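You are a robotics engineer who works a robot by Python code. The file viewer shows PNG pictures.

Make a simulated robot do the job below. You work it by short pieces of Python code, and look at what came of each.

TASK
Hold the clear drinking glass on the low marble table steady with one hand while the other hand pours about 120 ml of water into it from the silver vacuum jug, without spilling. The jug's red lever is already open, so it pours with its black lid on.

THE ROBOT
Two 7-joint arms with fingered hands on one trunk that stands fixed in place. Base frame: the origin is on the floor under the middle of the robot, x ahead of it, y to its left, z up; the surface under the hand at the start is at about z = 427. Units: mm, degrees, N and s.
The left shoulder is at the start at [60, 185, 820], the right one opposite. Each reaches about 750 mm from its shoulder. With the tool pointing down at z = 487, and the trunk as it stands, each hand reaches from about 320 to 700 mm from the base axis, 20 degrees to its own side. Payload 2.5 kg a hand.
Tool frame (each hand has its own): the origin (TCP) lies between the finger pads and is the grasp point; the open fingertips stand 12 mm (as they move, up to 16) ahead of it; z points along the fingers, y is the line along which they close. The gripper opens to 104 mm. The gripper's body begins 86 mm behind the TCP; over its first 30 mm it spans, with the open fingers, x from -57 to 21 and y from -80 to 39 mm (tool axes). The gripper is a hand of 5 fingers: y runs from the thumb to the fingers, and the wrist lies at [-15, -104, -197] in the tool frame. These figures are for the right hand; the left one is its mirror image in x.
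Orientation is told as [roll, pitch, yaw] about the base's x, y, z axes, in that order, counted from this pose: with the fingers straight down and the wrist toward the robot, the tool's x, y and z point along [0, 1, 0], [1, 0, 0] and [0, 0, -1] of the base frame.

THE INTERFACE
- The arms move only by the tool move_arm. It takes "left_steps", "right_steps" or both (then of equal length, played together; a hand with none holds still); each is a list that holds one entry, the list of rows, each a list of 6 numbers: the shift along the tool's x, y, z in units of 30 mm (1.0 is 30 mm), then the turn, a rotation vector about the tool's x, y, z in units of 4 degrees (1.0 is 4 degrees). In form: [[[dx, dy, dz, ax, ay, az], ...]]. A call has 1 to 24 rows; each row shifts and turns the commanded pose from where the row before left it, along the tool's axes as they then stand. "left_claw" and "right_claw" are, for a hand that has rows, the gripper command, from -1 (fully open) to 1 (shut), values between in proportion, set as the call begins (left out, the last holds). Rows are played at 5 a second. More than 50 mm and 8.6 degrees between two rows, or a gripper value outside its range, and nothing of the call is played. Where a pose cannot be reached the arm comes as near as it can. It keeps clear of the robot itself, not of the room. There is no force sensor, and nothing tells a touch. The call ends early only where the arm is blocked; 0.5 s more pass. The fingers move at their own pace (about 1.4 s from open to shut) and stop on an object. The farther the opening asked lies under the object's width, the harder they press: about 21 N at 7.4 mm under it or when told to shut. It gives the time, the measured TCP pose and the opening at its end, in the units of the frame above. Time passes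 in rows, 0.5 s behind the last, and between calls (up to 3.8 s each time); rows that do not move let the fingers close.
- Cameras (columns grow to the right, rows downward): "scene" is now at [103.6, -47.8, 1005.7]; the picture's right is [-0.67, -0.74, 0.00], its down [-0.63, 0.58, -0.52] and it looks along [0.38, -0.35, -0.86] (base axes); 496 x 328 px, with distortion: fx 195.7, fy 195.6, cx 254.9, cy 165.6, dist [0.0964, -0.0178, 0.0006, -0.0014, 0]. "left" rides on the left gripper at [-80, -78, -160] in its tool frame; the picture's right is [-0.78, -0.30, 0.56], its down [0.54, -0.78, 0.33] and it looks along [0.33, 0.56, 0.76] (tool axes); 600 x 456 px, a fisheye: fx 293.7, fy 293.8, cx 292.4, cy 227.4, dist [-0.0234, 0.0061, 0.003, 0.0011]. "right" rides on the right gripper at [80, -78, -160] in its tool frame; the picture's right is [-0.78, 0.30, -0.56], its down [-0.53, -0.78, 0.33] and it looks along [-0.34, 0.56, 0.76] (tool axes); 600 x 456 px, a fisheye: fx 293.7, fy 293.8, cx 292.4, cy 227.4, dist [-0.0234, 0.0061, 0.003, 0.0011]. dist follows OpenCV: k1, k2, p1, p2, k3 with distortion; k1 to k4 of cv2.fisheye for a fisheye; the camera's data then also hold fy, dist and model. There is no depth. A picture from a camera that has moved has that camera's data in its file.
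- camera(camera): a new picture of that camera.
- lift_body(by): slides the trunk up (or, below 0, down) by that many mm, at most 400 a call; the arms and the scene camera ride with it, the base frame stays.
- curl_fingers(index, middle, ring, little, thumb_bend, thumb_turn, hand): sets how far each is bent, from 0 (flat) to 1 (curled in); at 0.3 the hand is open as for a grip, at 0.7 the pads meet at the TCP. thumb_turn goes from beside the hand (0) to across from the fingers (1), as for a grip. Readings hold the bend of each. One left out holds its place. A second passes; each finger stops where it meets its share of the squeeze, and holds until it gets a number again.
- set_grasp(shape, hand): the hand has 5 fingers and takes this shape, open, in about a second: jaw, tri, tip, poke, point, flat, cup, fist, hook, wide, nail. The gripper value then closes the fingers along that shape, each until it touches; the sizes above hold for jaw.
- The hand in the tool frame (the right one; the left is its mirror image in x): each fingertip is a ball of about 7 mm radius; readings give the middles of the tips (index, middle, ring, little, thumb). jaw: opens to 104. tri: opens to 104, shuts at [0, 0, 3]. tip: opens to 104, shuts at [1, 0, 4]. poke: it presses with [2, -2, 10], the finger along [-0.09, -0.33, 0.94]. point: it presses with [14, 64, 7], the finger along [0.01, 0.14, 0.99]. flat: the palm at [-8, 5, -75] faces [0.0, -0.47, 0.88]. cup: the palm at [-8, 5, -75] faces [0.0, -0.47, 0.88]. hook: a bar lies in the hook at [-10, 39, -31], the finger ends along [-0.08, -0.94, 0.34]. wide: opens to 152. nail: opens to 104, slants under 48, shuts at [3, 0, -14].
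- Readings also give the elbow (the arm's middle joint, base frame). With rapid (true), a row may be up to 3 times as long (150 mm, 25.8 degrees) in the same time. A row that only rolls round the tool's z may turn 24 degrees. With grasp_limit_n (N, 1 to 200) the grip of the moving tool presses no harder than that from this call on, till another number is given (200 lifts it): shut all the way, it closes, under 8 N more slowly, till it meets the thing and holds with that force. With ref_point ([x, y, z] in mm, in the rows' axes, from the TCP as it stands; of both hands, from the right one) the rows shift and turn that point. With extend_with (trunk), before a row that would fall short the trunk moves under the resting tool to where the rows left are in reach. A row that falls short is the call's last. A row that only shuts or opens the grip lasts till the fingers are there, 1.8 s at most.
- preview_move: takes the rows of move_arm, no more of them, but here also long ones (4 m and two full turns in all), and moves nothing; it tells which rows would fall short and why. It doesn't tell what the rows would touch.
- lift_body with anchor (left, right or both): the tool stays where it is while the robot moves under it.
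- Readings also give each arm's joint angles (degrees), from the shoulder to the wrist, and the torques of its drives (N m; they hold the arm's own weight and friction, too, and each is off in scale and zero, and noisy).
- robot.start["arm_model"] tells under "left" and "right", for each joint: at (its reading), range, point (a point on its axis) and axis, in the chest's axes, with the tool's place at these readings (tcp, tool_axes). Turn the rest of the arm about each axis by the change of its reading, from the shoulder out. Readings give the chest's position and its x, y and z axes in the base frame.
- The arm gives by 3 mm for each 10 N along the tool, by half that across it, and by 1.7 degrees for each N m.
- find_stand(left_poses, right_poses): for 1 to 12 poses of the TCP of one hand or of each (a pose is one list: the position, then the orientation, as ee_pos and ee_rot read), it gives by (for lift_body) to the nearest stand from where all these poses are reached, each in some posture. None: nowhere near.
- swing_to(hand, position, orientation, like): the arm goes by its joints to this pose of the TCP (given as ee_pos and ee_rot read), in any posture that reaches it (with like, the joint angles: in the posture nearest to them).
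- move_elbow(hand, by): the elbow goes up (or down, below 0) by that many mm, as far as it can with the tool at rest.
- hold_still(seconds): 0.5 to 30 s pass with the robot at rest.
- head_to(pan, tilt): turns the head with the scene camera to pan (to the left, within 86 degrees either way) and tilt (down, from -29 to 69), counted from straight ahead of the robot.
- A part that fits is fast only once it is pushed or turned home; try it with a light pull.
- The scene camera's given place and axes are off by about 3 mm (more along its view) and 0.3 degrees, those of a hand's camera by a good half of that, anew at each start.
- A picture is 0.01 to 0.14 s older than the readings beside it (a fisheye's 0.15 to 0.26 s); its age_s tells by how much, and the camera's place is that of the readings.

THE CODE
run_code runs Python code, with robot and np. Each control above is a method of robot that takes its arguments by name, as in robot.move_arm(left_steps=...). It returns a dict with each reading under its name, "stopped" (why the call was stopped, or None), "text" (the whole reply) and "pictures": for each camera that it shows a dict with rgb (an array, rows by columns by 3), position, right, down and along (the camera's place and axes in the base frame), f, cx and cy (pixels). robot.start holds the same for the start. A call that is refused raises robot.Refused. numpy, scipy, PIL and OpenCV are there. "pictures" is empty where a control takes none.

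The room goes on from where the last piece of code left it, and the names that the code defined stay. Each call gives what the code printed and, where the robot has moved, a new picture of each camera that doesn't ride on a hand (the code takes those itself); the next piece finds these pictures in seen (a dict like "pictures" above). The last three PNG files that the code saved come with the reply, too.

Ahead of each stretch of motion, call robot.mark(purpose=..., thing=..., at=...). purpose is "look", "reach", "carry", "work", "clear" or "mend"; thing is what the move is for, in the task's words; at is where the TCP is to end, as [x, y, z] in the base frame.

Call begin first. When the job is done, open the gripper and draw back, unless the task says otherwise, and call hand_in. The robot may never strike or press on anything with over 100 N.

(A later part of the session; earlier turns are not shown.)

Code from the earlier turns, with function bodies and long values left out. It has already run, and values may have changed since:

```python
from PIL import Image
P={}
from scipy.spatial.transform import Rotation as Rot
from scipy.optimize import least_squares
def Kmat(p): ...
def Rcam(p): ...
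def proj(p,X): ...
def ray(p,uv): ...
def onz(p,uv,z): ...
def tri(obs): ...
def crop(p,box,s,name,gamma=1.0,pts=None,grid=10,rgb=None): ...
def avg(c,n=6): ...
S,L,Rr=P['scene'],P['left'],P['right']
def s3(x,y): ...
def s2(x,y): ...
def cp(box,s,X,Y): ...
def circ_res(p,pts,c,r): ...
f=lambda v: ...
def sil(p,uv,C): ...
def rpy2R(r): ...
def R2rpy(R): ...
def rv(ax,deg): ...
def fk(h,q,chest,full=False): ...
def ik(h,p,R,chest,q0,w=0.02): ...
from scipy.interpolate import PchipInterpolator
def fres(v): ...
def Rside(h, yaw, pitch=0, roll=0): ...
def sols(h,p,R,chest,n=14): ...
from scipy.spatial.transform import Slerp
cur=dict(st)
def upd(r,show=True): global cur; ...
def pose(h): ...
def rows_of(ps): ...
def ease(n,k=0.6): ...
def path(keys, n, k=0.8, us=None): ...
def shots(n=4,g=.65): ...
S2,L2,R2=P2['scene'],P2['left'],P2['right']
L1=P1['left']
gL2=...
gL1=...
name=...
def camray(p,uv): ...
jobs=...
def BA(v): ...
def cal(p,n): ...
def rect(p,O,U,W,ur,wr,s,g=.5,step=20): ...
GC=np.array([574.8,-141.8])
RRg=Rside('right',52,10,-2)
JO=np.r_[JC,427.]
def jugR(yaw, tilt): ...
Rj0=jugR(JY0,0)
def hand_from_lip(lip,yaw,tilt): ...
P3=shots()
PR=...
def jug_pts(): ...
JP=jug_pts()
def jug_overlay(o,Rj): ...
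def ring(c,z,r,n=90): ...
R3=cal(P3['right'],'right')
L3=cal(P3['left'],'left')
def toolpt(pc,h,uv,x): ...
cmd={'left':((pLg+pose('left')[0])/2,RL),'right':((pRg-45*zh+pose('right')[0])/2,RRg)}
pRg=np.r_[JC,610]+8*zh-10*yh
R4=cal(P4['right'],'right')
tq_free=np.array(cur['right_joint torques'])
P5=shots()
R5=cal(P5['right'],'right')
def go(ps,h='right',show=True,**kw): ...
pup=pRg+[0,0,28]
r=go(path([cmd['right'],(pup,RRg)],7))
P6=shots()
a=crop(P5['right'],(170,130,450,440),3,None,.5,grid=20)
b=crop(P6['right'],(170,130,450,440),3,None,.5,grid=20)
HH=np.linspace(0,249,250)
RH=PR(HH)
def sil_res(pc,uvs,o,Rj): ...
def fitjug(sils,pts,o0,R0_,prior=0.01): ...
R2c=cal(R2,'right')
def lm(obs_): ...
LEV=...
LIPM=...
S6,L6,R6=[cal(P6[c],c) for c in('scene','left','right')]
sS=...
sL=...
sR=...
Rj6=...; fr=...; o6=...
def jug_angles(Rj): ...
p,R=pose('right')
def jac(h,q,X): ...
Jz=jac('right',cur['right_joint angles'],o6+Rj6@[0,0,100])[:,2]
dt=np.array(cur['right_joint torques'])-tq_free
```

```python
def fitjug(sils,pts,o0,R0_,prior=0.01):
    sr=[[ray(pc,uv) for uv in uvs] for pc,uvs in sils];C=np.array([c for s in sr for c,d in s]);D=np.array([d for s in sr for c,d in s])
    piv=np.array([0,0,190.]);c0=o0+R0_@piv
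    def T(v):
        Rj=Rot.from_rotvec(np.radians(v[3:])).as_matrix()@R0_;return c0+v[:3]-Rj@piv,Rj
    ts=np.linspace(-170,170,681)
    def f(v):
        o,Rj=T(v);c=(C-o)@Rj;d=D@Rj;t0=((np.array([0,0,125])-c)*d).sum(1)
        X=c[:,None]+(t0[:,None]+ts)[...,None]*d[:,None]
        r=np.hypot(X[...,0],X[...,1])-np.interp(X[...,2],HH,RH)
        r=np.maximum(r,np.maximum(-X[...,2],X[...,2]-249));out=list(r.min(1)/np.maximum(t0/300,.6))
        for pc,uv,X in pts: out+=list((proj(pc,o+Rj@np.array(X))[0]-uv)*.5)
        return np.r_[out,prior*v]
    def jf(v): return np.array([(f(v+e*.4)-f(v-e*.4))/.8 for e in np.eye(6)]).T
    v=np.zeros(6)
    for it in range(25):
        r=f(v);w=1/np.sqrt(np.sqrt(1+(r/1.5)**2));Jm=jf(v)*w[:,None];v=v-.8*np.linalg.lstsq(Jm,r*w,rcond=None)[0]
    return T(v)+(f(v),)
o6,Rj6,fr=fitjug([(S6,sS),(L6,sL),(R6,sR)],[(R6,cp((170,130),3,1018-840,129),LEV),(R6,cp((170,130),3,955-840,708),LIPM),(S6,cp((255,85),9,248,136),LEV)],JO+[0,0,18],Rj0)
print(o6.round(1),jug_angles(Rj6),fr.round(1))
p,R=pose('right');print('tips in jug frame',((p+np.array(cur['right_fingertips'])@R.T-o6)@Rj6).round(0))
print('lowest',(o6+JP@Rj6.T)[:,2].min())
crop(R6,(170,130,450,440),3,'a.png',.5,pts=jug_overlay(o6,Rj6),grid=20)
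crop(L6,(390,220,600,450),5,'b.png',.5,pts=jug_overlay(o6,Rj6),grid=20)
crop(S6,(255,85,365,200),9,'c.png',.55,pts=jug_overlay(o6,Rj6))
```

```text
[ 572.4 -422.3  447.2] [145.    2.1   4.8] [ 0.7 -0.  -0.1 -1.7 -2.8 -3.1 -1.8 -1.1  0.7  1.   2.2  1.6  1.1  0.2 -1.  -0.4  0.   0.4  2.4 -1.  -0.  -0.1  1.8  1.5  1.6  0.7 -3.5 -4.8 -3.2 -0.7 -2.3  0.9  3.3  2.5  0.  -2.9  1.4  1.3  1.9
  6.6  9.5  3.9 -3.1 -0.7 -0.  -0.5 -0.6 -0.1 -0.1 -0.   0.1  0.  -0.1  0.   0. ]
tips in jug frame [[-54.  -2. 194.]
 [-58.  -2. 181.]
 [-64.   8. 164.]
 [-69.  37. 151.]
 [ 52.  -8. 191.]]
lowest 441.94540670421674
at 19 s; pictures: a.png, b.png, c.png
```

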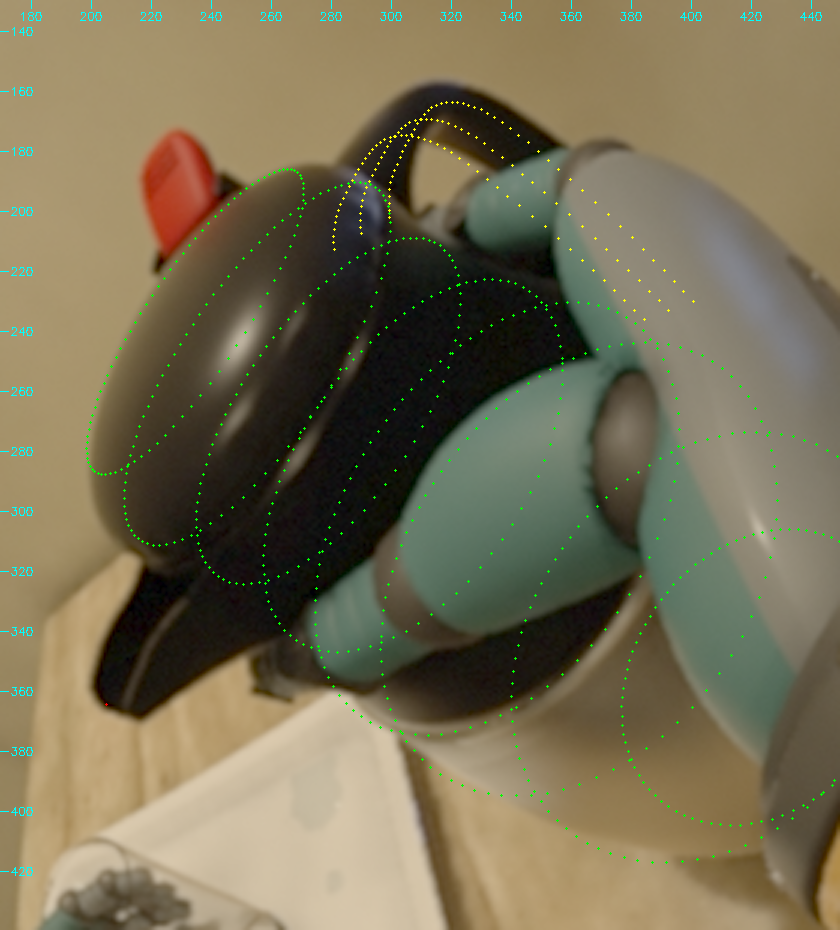

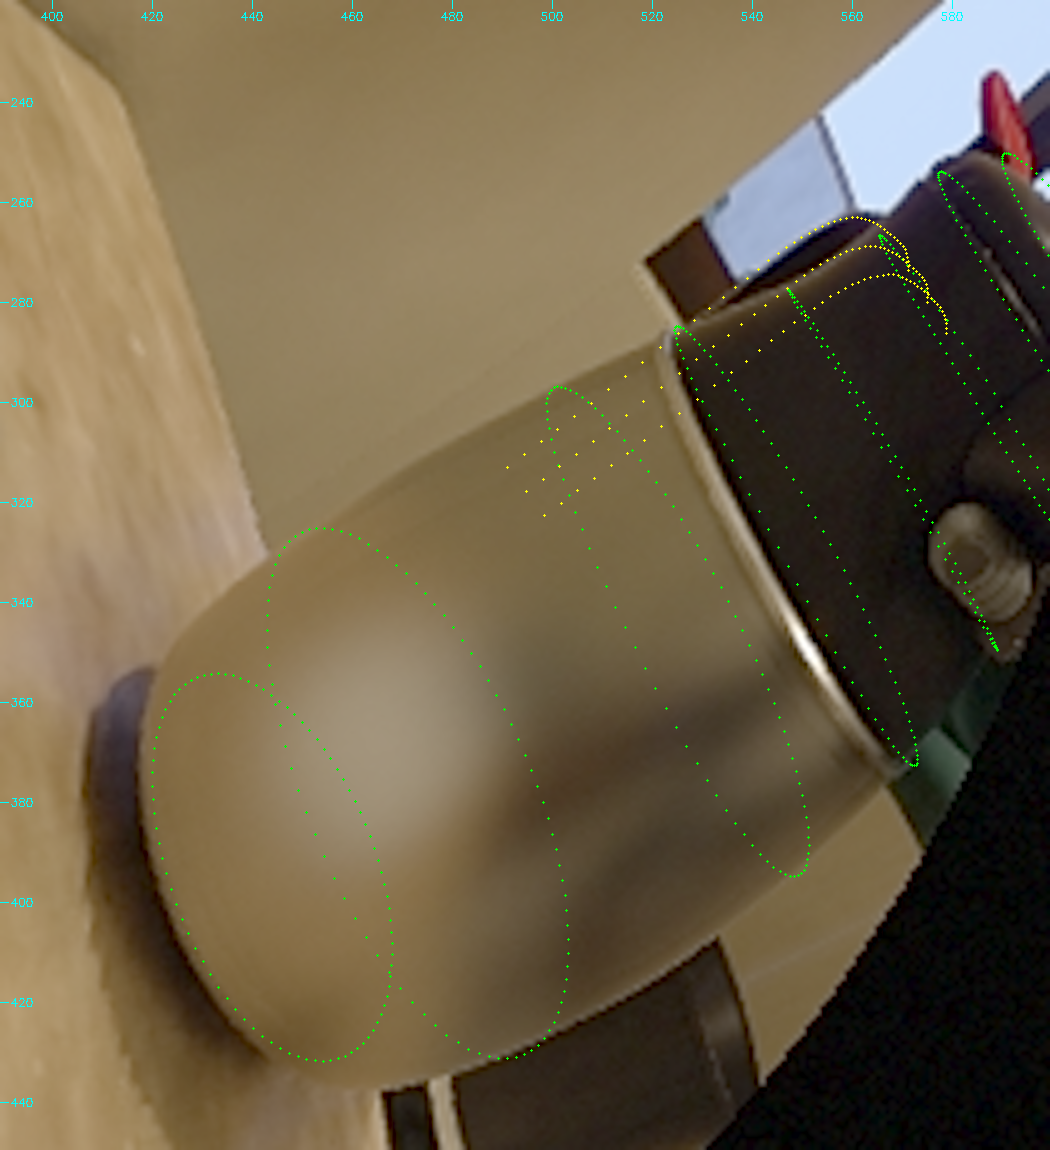

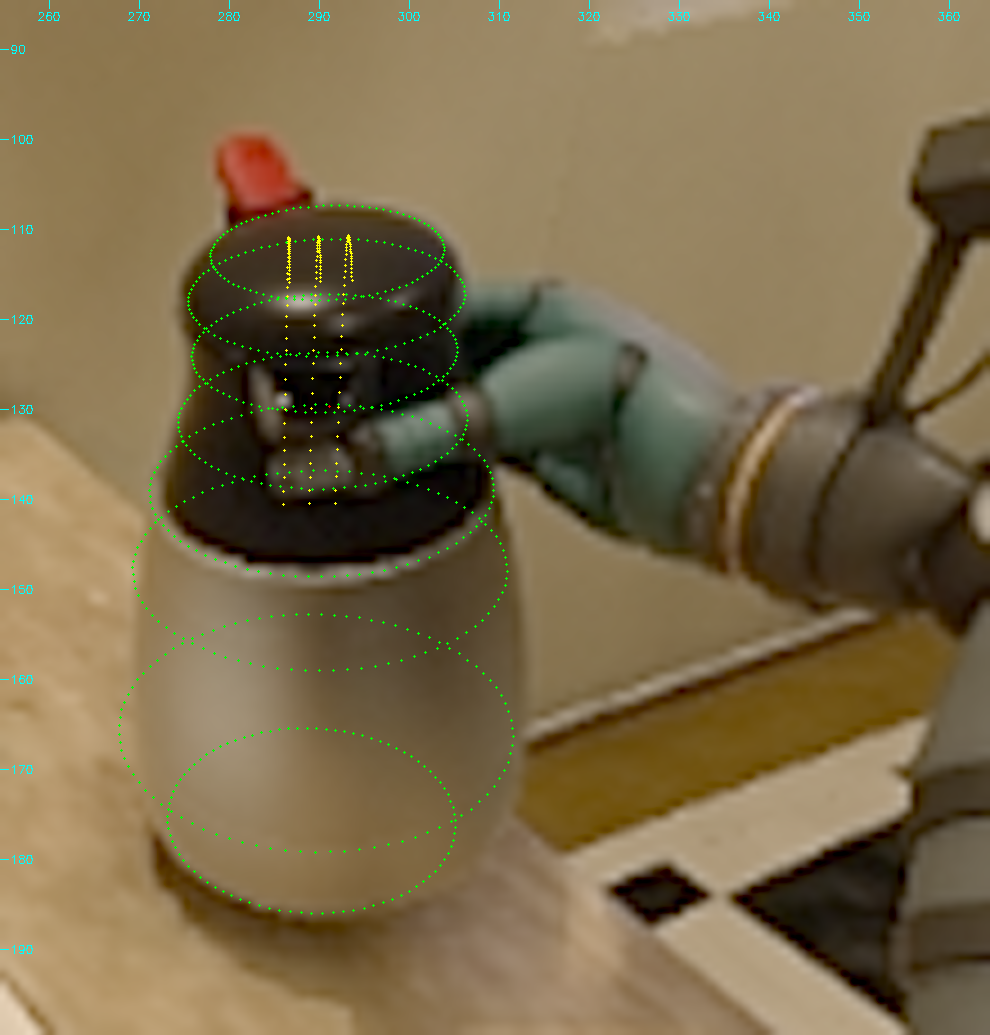

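```python
P7={c:avg(c) for c in P}
r=robot.camera(camera='right');print(r['text'][:1500])
a=crop(P6['right'],(170,130,450,440),3,None,.5,grid=20);b=crop(P7['right'],(170,130,450,440),3,None,.5,grid=20)
Image.fromarray(np.hstack([a,b])).save('a.png')
crop(P7['left'],(390,220,600,450),5,'b.png',.5,grid=20)
crop(P7['scene'],(255,85,365,200),9,'c.png',.55)
```

```text
taken
at 19 s; pictures: a.png, b.png, c.png
```

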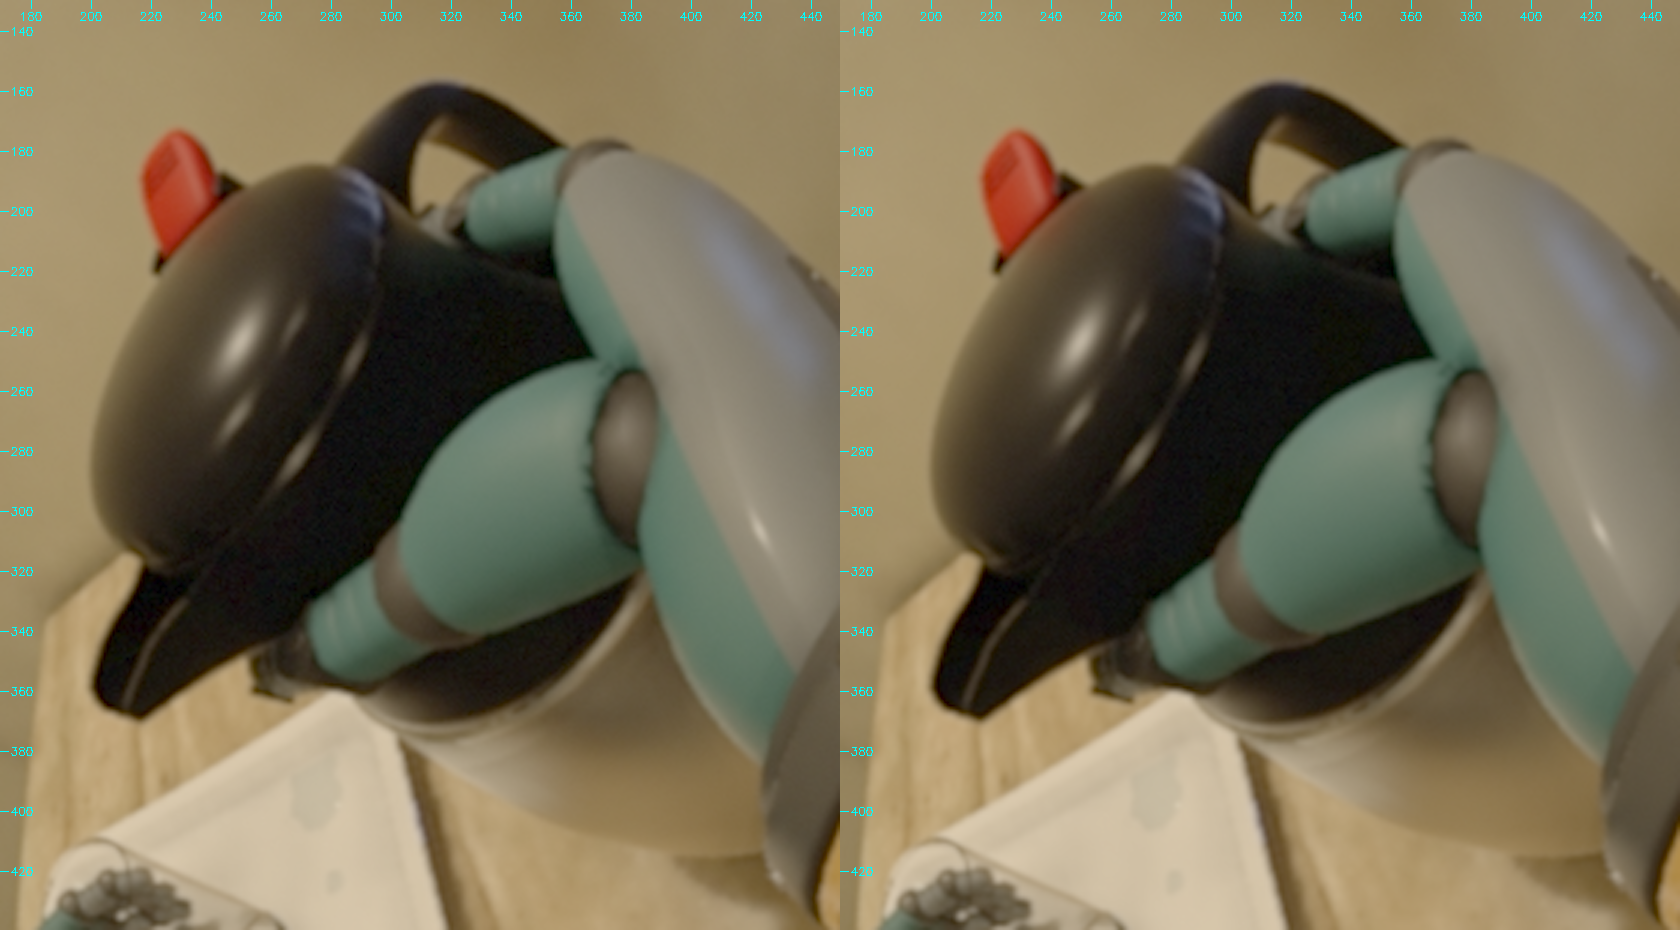

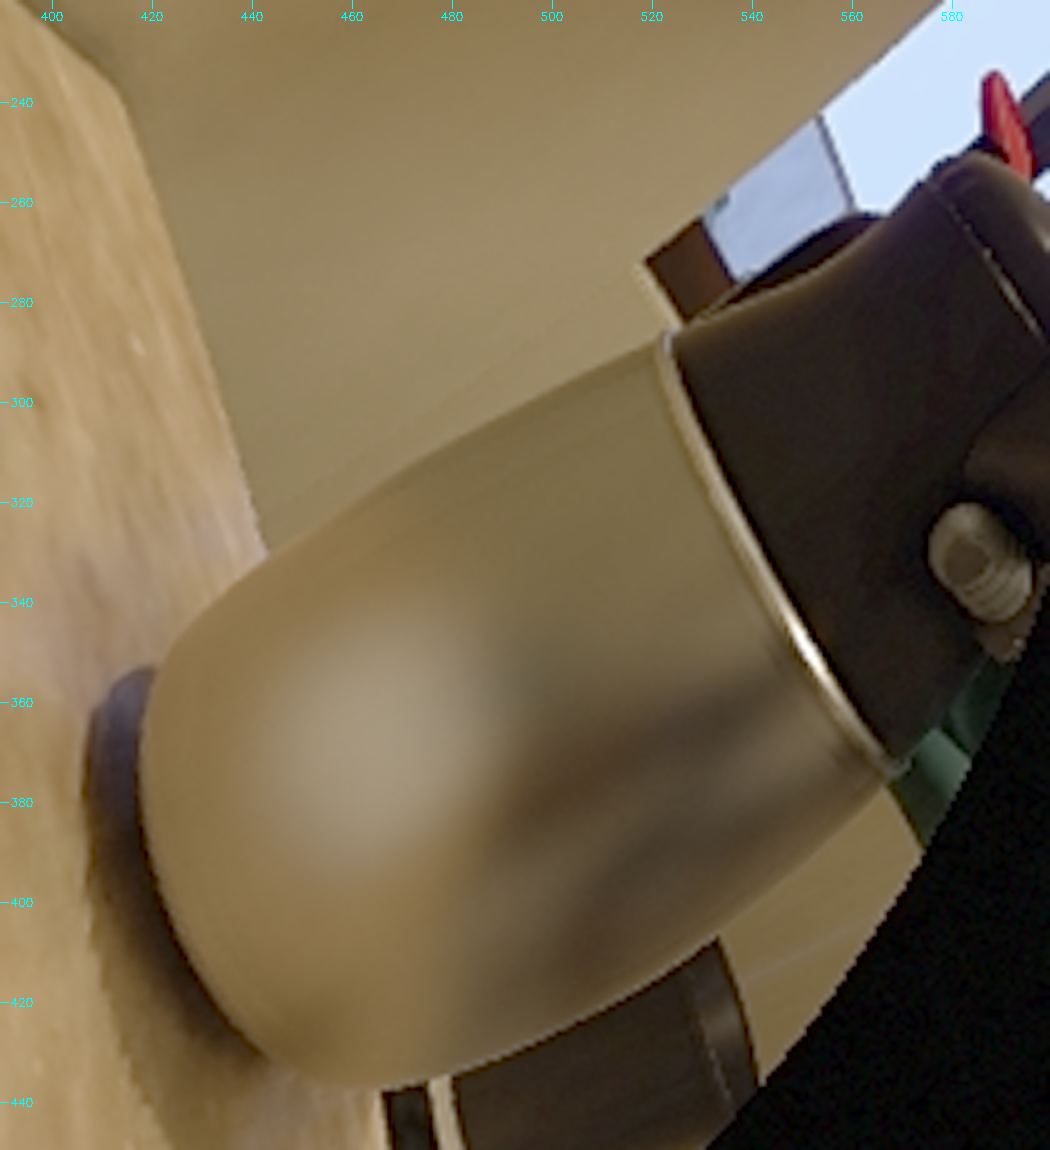

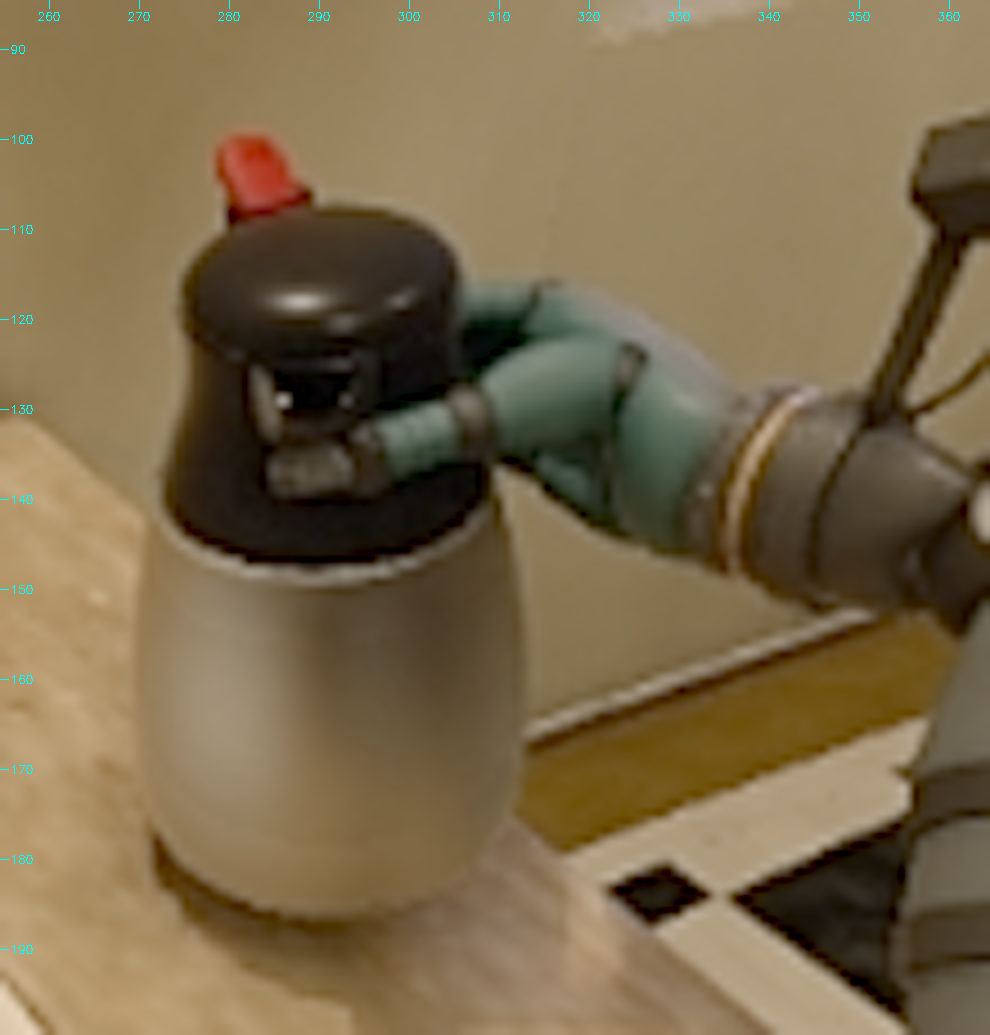

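```python
p,R=pose('right')
lipJ=LIPM.copy()
inh_o=R.T@(o6-p);inh_R=R.T@Rj6   # jug in the tool frame
def jug_of(p,R): return p+R@inh_o,R@inh_R
def jug_target(lip,yaw,tilt,lean):
    Rj=rv([0,0,1],yaw)@rv([0,1,0],tilt)@rv([1,0,0],lean)
    o=np.array(lip,float)-Rj@lipJ;R=Rj@inh_R.T;return o-R@inh_o,R
hh=np.linspace(0,249,42);aa=np.radians(np.arange(0,360,10))
JD=np.vstack([np.c_[PR(h)*np.cos(aa),PR(h)*np.sin(aa),np.full(len(aa),h)] for h in hh]+[np.linspace([45,0,195],[78,0,226],8)])
GD=np.vstack([ring(GC,z,25.5+(z-433)*.106,36) for z in np.linspace(433,537,14)])
pl,Rl=pose('left');LH=pl+np.array(cur['left_fingertips'])@Rl.T;Lcam=pl+Rl@[-80,-78,-160];Lwr=pl+Rl@[15,-104,-197]
from scipy.spatial.distance import cdist
def clear(p,R):
    o,Rj=jug_of(p,R);X=o+JD@Rj.T
    hand=p+np.array([[0,-50,3],[0,-48,-20],[0,-38,-42],[0,-24,-62]])@R.T
    return dict(low=round(X[:,2].min()),glass=round(cdist(X,GD).min()),thumb=round(cdist(hand,GD).min()-10),lh=round(cdist(X,LH).min()-8),cams=round(np.linalg.norm(p+R@[80,-78,-160]-Lcam)),camw=round(np.linalg.norm(p+R@[80,-78,-160]-Lwr)),wz=round((p+R@[-15,-104,-197])[2]))
PSI=130.
sd=np.array([np.cos(np.radians(PSI)),np.sin(np.radians(PSI)),0])
def lipat(z,back=12): return np.r_[GC,z]-back*sd
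for t,z in[(25,665),(30,655),(40,635),(50,605),(60,575),(70,560),(80,557),(90,557),(100,560)]:
    print(t,z,clear(*jug_target(lipat(z),PSI,t,3)))
lip0=o6+Rj6@lipJ;print(lip0)
keys=[cmd['right'],jug_target(lip0+[12,45,22],142,5,4.8),jug_target(lipat(680,70),134,18,4),jug_target(lipat(655),PSI,30,3)]
cp1=path(keys,20)
for x in cp1[::2]: print(x[0].round(),clear(*x))
full=cp1[::4]+[jug_target(lipat(z),PSI,t,3) for t,z in[(40,635),(50,605),(60,575),(70,560),(80,557),(90,557),(100,560)]]
print(robot.preview_move(right_steps=[rows_of(full)])['text'])
```

```text
25 665 {'low': 467, 'glass': 37, 'thumb': 99, 'lh': 70, 'cams': 192, 'camw': 283, 'wz': 630}
30 655 {'low': 468, 'glass': 45, 'thumb': 93, 'lh': 79, 'cams': 181, 'camw': 271, 'wz': 618}
40 635 {'low': 474, 'glass': 56, 'thumb': 80, 'lh': 92, 'cams': 161, 'camw': 246, 'wz': 595}
50 605 {'low': 473, 'glass': 54, 'thumb': 59, 'lh': 94, 'cams': 141, 'camw': 217, 'wz': 563}
60 575 {'low': 476, 'glass': 42, 'thumb': 37, 'lh': 80, 'cams': 133, 'camw': 194, 'wz': 533}
70 560 {'low': 495, 'glass': 30, 'thumb': 30, 'lh': 67, 'cams': 134, 'camw': 182, 'wz': 518}
80 557 {'low': 526, 'glass': 29, 'thumb': 32, 'lh': 65, 'cams': 137, 'camw': 176, 'wz': 517}
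90 557 {'low': 557, 'glass': 30, 'thumb': 37, 'lh': 65, 'cams': 141, 'camw': 175, 'wz': 520}
100 560 {'low': 560, 'glass': 33, 'thumb': 45, 'lh': 68, 'cams': 146, 'camw': 176, 'wz': 527}
[ 512.28236345 -358.5711881   670.83650463]
[ 576. -402.  638.] {'low': 440, 'glass': 163, 'thumb': 207, 'lh': 171, 'cams': 426, 'camw': 495, 'wz': 654}
[ 577. -392.  646.] {'low': 449, 'glass': 154, 'thumb': 202, 'lh': 163, 'cams': 416, 'camw': 488, 'wz': 661}
[ 582. -374.  661.] {'low': 463, 'glass': 137, 'thumb': 193, 'lh': 149, 'cams': 399, 'camw': 474, 'wz': 672}
[ 593. -350.  666.] {'low': 468, 'glass': 117, 'thumb': 175, 'lh': 133, 'cams': 372, 'camw': 449, 'wz': 673}
[ 617. -323.  668.] {'low': 469, 'glass': 100, 'thumb': 155, 'lh': 123, 'cams': 339, 'camw': 420, 'wz': 669}
[ 649. -295.  670.] {'low': 469, 'glass': 90, 'thumb': 140, 'lh': 122, 'cams': 305, 'camw': 392, 'wz': 663}
[ 673. -269.  671.] {'low': 470, 'glass': 86, 'thumb': 132, 'lh': 113, 'cams': 274, 'camw': 366, 'wz': 656}
[ 676. -247.  670.] {'low': 470, 'glass': 78, 'thumb': 123, 'lh': 105, 'cams': 244, 'camw': 338, 'wz': 647}
[ 663. -231.  668.] {'low': 469, 'glass': 66, 'thumb': 109, 'lh': 94, 'cams': 214, 'camw': 307, 'wz': 635}
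[ 647. -219.  665.] {'low': 468, 'glass': 53, 'thumb': 98, 'lh': 84, 'cams': 192, 'camw': 283, 'wz': 624}
[ 637. -214.  663.] {'low': 468, 'glass': 45, 'thumb': 93, 'lh': 79, 'cams': 181, 'camw': 271, 'wz': 618}
every row is in reach
right fingertips at the last pose, as now bent (base frame): [[590.0, -158.0, 697.0], [596.0, -169.0, 702.0], [598.0, -186.0, 712.0], [582.0, -214.0, 719.0], [608.0, -171.0, 593.0]]
at 19 s; pictures: scene
```

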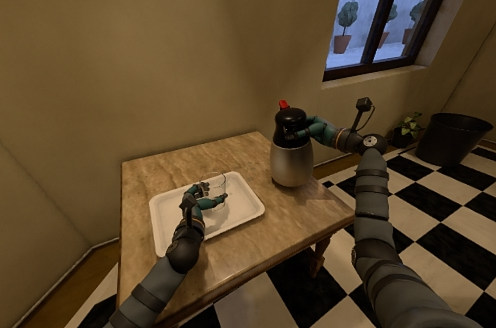

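```python
goal=jug_target(lipat(655),PSI,30,3)
Rm=Slerp([0,1],Rot.from_matrix([RRg,goal[1]]))(.08).as_matrix()
cp1=path([cmd['right'],(cmd['right'][0]+[8,35,25],Rm),goal],19)
cl=[clear(*x) for x in cp1];print([c['low'] for c in cl],[c['glass'] for c in cl])
assert min(c['glass'] for c in cl)>30
robot.mark(purpose='carry',thing='silver vacuum jug to the clear drinking glass',at=goal[0].round().tolist())
r=go(cp1)
print(goal[0],r['right_fingertips'],r['right_bend'],r['right_joint torques'])
def look3(n=3):
    Q={c:cal(avg(c,n),c) for c in P}
    o,Rj=jug_of(*pose('right'))
    crop(Q['right'],(130,130,470,456),3,'a.png',.5,pts=jug_overlay(o,Rj),grid=20)
    crop(Q['left'],(230,60,600,400),3,'b.png',.6,pts=jug_overlay(o,Rj),grid=20)
    crop(Q['scene'],(170,80,330,230),6,'c.png',.6,pts=jug_overlay(o,Rj))
    return Q
P8=look3()
```

```text
[440, 443, 449, 456, 463, 464, 464, 463, 463, 462, 462, 462, 463, 464, 464, 465, 466, 467, 468, 468] [163, 160, 154, 147, 138, 128, 119, 110, 100, 90, 81, 73, 66, 60, 55, 51, 49, 47, 46, 45]
t 24.4 stopped None
left [577.2, -144.6, 488.5] [-75.1, -0.2, 27.8] w 57.1 q [40.9, 4.3, -58.1, 82.5, -20.3, -40.5, 137.8] elb [246.1, 189.6, 492.0]
right [635.8, -215.9, 665.2] [83.6, -29.2, -53.0] w 100.4 q [30.6, 10.0, 6.2, 99.2, 21.9, -28.6, 51.2] elb [207.6, -236.0, 471.1]
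[ 636.74749562 -213.82960907  663.21668503] [[3.1, 53.4, 3.6], [-12.2, 57.4, 2.9], [-29.2, 64.4, -2.5], [-44.0, 72.8, -32.1], [-1.3, -53.3, 3.2]] [0.34, 0.32, 0.27, 0.08, 0.32, 0.98] [11.49, 2.46, 1.35, 10.21, 0.29, 5.67, -0.41]
at 24 s; pictures: scene, a.png, b.png, c.png
```

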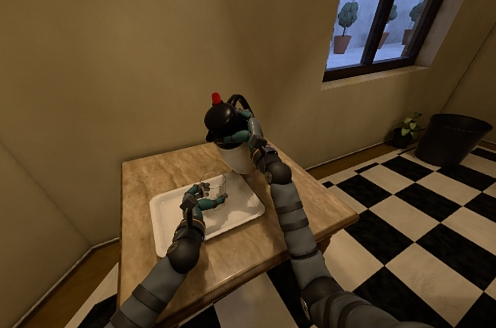

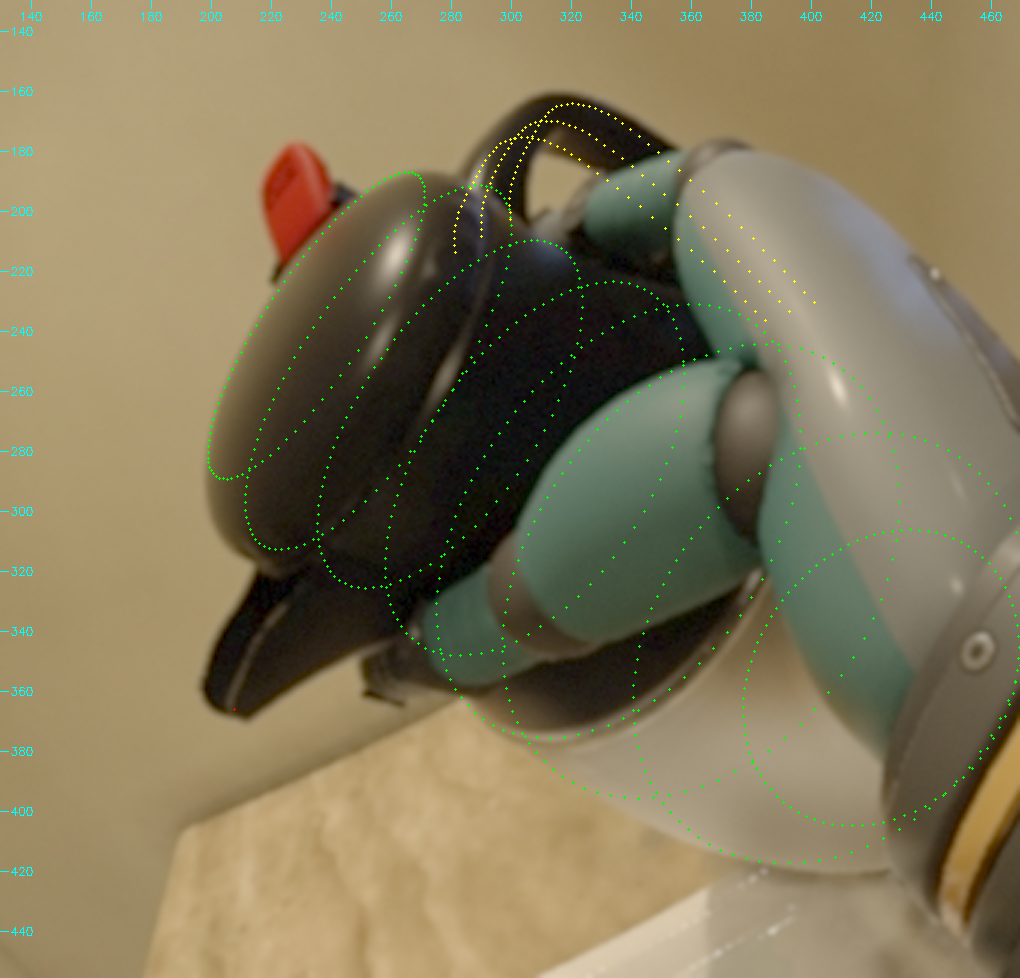

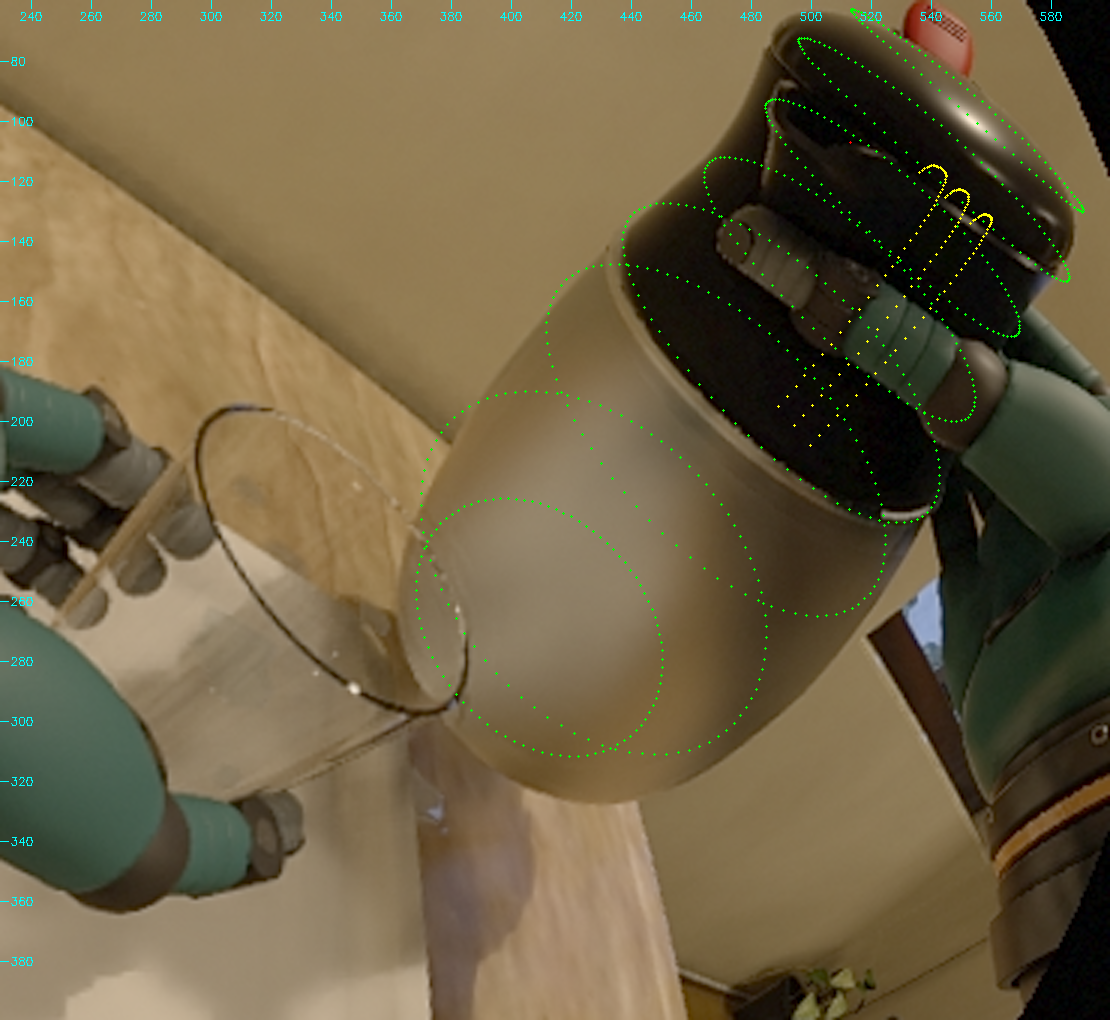

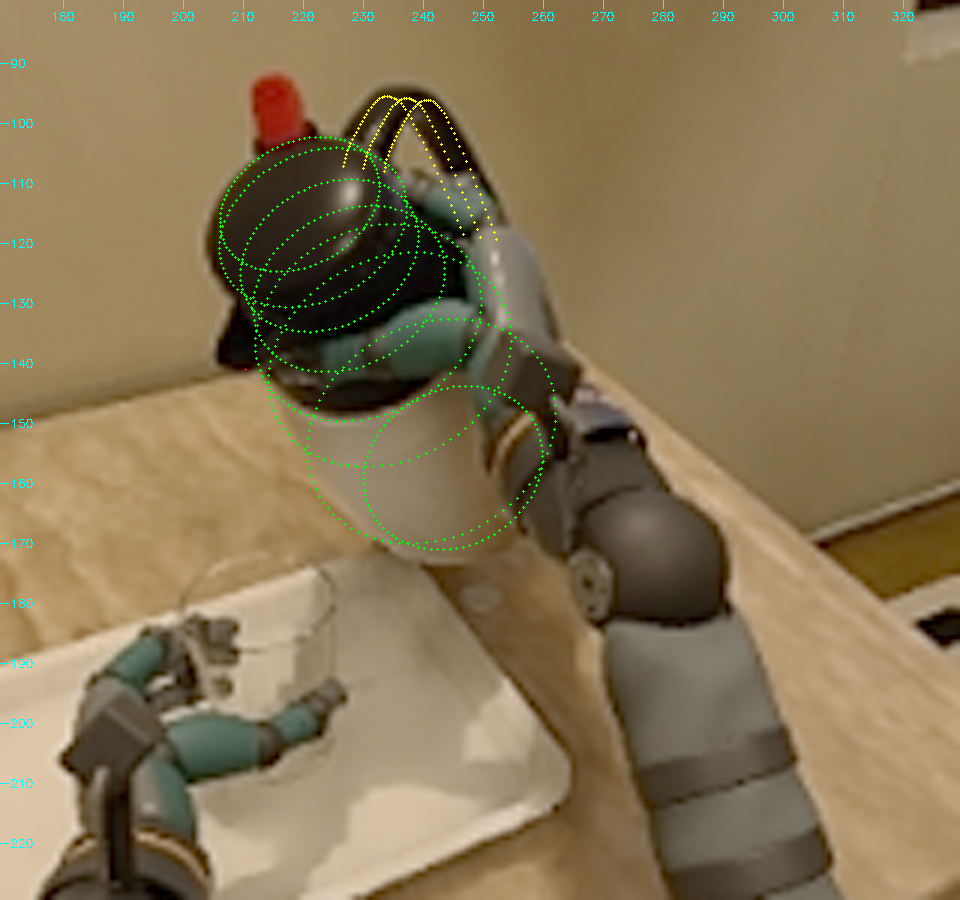

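```python
S8,L8,R8=P8['scene'],P8['left'],P8['right']
sL8=[cp((230,60),3,*q) for q in [(790,17),(765,60),(740,130),(680,190),(610,248),(540,320),(470,415),(420,510),(399,600),(415,690),(470,755),(540,792),(610,803),(700,778),(780,720),(850,640),(915,535),(1074,230),(1050,165),(880,30)]]
sS8=[cp((170,80),6,*q) for q in [(208,230),(225,175),(320,138),(275,420),(320,490),(370,540),(440,563),(505,553)]]
sR8=[cp((130,130),3,*q) for q in [(430,172),(370,185),(290,260),(225,370),(207,470),(225,530),(560,245),(490,730),(560,790),(680,850),(800,871),(870,872)]]
ptsR8=[(R8,cp((130,130),3,296,143),LEV),(R8,cp((130,130),3,225,708),LIPM),(S8,cp((170,80),6,275,74),LEV),(S8,cp((170,80),6,220,362),LIPM)]
pts6=[(R6,cp((170,130),3,1018-840,129),LEV),(R6,cp((170,130),3,955-840,708),LIPM),(S6,cp((255,85),9,248,136),LEV)]
s0=[(cal(p_,name[id(p_)]),[q]) for p_,q in jobs]
s0+=[(L3,[s2(*q) for q in [(1030,585),(950,615),(870,658),(820,695),(806,750),(830,825),(890,877),(950,868),(1020,835),(1090,775)]])]
sets=[(s0,[],JO,Rj0),([(S6,sS),(L6,sL),(R6,sR)],pts6,o6,Rj6),([(S8,sS8),(L8,sL8),(R8,sR8)],ptsR8)+jug_of(*pose('right'))]
HK=np.array([0,4,12,28,50,83,123,158,183,208,228,237,244,248,250.]);rk0=np.array([60,66,70,73,75,73,67,59.4,49.1,43.9,45,45,36,22,8.])
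pre=[]
for sils,pts,o0,R0_ in sets:
    rr=[ray(pc,uv) for pc,uvs in sils for uv in uvs];pre.append((np.array([a for a,b in rr]),np.array([b for a,b in rr])))
ts=np.linspace(-190,190,761);piv=np.array([0,0,190.])
def Tk(k,v):
    _,_,o0,R0_=sets[k];Rj=Rot.from_rotvec(np.radians(v[3:])).as_matrix()@R0_;return o0+R0_@piv+v[:3]-Rj@piv,Rj
def fall(v):
    hs=np.linspace(0,250,251);Rh=PchipInterpolator(HK,rk0+v[18:])(hs);out=[]
    for k in range(3):
        o,Rj=Tk(k,v[6*k:6*k+6]);C,D=pre[k];c=(C-o)@Rj;d=D@Rj;t0=((np.array([0,0,125])-c)*d).sum(1)
        X=c[:,None]+(t0[:,None]+ts)[...,None]*d[:,None]
        r=np.hypot(X[...,0],X[...,1])-np.interp(X[...,2],hs,Rh)
        r=np.maximum(r,np.maximum(-X[...,2],X[...,2]-250));out+=list(r.min(1)/np.maximum(t0/300,.6))
        for pc,uv,X in sets[k][1]: out+=list((proj(pc,o+Rj@np.array(X))[0]-uv)*.5)
    return np.r_[out,v[:6]*[.1,.1,3,10,10,10],.01*v[6:18],.15*v[18:]]
v=np.zeros(18+len(HK))
for it in range(12):
    r=fall(v);w=1/np.sqrt(np.sqrt(1+(r/1.5)**2));Jm=np.array([(fall(v+e*.4)-fall(v-e*.4))/.8 for e in np.eye(len(v))]).T*w[:,None]
    v=v-.8*np.linalg.lstsq(Jm,r*w,rcond=None)[0]
print((rk0+v[18:]).round(1));r=fall(v);print(r[len(pre[0][0]):-33].round(1),np.std(r))
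for k in range(3):
    o,Rj=Tk(k,v[6*k:6*k+6]);print(o.round(1),jug_angles(Rj),'lip',(o+Rj@lipJ).round(1))
PR=PchipInterpolator(HK,rk0+v[18:]);RH=PR(HH);JP=jug_pts()
JD=np.vstack([np.c_[PR(h)*np.cos(aa),PR(h)*np.sin(aa),np.full(len(aa),h)] for h in np.r_[hh,3,9]]+[np.linspace([45,0,195],[78,0,226],8)])
JOfit=Tk(0,v[:6])[0];o6,Rj6=Tk(1,v[6:12])
p,R=pose('right');inh_o=R.T@(o-p);inh_R=R.T@Rj
print(clear(p,R),'tips in jug frame',((p+np.array(cur['right_fingertips'])@R.T-o)@Rj).round(0))
crop(L8,(230,60,600,400),3,'b.png',.6,pts=jug_overlay(o,Rj)+[(ring(GC,537,35.8),(0,255,255))],grid=20)
```

```text
[72.  45.2 69.1 75.1 76.2 75.1 68.2 59.2 49.8 44.8 45.4 44.  37.2 28.3 22.7]
[ 0.4 -0.5 -0.1 -1.6 -2.6 -2.8 -1.8 -0.5 -0.3 -0.3  0.1  1.2  0.5  0.  -0.8 -0.2 -0.2  0.8  2.1 -0.9 -0.3 -0.  -0.2 -0.6 -0.5 -0.4 -3.3 -5.  -3.4 -0.8 -0.8  0.3  0.6  0.6 -0.2 -1.7  0.7  0.3  1.
  7.6 10.6  5.4 -1.2 -0.1 -0.1  0.1  0.2  0.  -0.1 -0.4  2.3 -0.8  1.2 -0.3 -1.  -1.1 -0.2  0.5  0.6 -2.  -1.4 -0.9  0.1 -0.1 -0.1  0.  -0.1 -0.5 -0.4 -0.5  0.5  0.5 -1.1 -1.9 -0.6 -7.  -5.7  0.1
  3.6  0.1 -0.2 -0.5  1.   2.6  1.6  3.9  2.2 -0.7  0.   0.4  0.6 -0.4 -0.5  0.3 -0.6  1.1  0.4] 1.4358430994234657
[ 578.4 -414.1  426.1] [141.9  -0.1   0. ] lip [ 516.9 -367.1  653.5]
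[ 573.3 -424.8  446.3] [143.6   2.8   5.1] lip [ 513.3 -356.6  668.7]
[ 678.8 -303.6  497.2] [128.2  29.2   6.2] lip [ 587.3 -149.1  656.8]
{'low': 461, 'glass': 45, 'thumb': 95, 'lh': 80, 'cams': 184, 'camw': 274, 'wz': 621} tips in jug frame [[-52.  -2. 197.]
 [-56.  -1. 182.]
 [-63.   5. 165.]
 [-71.  35. 151.]
 [ 55.  -4. 193.]]
at 24 s; pictures: b.png
```

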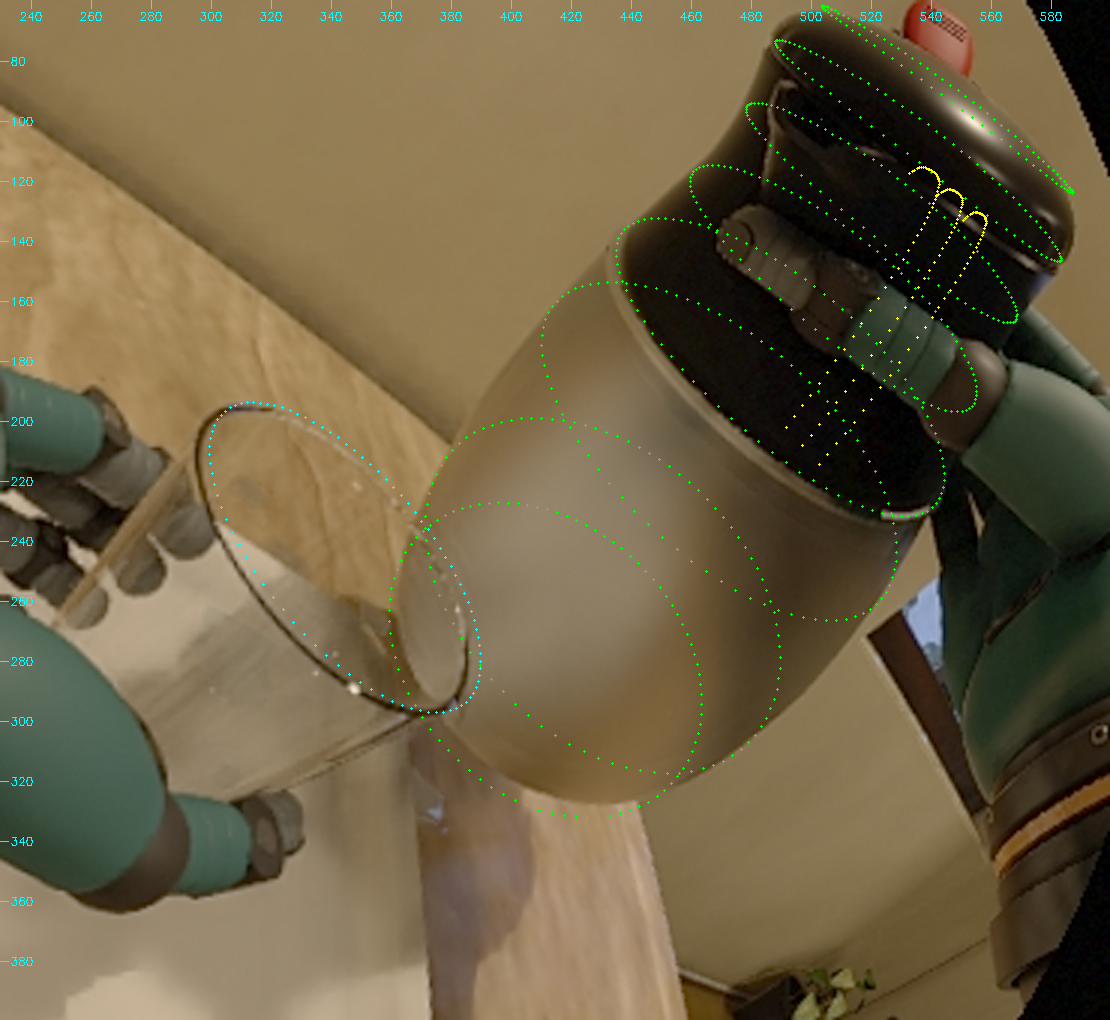

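```python
rk=rk0+v[18:];rk[:3]=[64,68,72];PR=PchipInterpolator(HK,rk);RH=PR(HH);JP=jug_pts()
JD=np.vstack([np.c_[PR(h)*np.cos(aa),PR(h)*np.sin(aa),np.full(len(aa),h)] for h in np.r_[hh,3,9]]+[np.linspace([45,0,195],[78,0,226],8)])
g=np.mgrid[-76:77:2,-76:77:2,0:228:2].reshape(3,-1).T.astype(float)
for wall in(3,10,18):
    m=(np.hypot(g[:,0],g[:,1])<np.maximum(PR(g[:,2])-wall,32))&(g[:,2]>wall);X=g[m]
    for nm,sill in[('lip',(78,227)),('sill',(38,205))]:
        print(wall,nm,round(len(X)*8/1000),[(t,round((((X[:,2]-sill[1])*np.cos(np.radians(t))-(X[:,0]-sill[0])*np.sin(np.radians(t)))<0).sum()*8/1000)) for t in(30,40,45,50,55,60,65,70,75,80,85,90)])
# glass: rim and walls in the left camera
rimL8=[cp((230,60),3,*q) for q in [(197,455),(207,420),(240,407),(290,420),(340,455),(400,520),(445,585),(466,650),(458,698),(425,712),(380,700),(320,665),(260,600),(215,525)]]
def rimfit(pc,pts,r=35.9):
    s=least_squares(lambda v:circ_res(pc,pts,v,r),np.r_[GC,537]);return s.x.round(1),np.std(s.fun).round(2)
print(rimfit(L8,rimL8),rimfit(cal(L2,'left'),gL2),rimfit(cal(L1,'left'),gL1))
def glassview(pc,C,s=7,g=1):
    d=np.r_[C-pc['position'][:2],0];d/=np.linalg.norm(d)
    return rect(pc,np.r_[C,0],np.cross(d,[0,0,1]),[0,0,1],(-50,50),(410,570),s,g=g,step=10)
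L2c=cal(L2,'left');L1c=cal(L1,'left')
GL=[(ring(GC,433,25.5),(255,0,0)),(ring(GC,441,24.5),(0,255,0)),(ring(GC,537,35.9),(0,255,255))]
crop(L2c,(275,230,415,385),7,'a.png',1,pts=GL)
crop(L1c,(360,115,460,220),10,'b.png',1,pts=GL)
Image.fromarray(np.hstack([glassview(L2c,GC),glassview(cal(P3['left'],'left'),GC)])).save('c.png')
```

```text
3 lip 2770 [(30, 2488), (40, 2281), (45, 2124), (50, 1917), (55, 1648), (60, 1320), (65, 985), (70, 678), (75, 410), (80, 193), (85, 43), (90, 0)]
3 sill 2770 [(30, 2496), (40, 2390), (45, 2312), (50, 2207), (55, 2066), (60, 1878), (65, 1637), (70, 1375), (75, 1112), (80, 862), (85, 626), (90, 430)]
10 lip 2106 [(30, 1909), (40, 1757), (45, 1637), (50, 1475), (55, 1259), (60, 990), (65, 715), (70, 468), (75, 258), (80, 98), (85, 6), (90, 0)]
10 sill 2106 [(30, 1915), (40, 1839), (45, 1782), (50, 1703), (55, 1595), (60, 1448), (65, 1252), (70, 1035), (75, 818), (80, 612), (85, 420), (90, 264)]
18 lip 1513 [(30, 1366), (40, 1263), (45, 1180), (50, 1062), (55, 901), (60, 692), (65, 478), (70, 288), (75, 136), (80, 33), (85, 0), (90, 0)]
18 sill 1513 [(30, 1370), (40, 1321), (45, 1283), (50, 1230), (55, 1154), (60, 1048), (65, 899), (70, 728), (75, 556), (80, 395), (85, 247), (90, 131)]
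(array([ 578.2, -142.2,  532.6]), np.float64(0.83)) (array([ 575.3, -141.9,  536.4]), np.float64(0.31)) (array([ 574.3, -141.1,  537. ]), np.float64(0.29))
at 24 s; pictures: a.png, b.png, c.png
```

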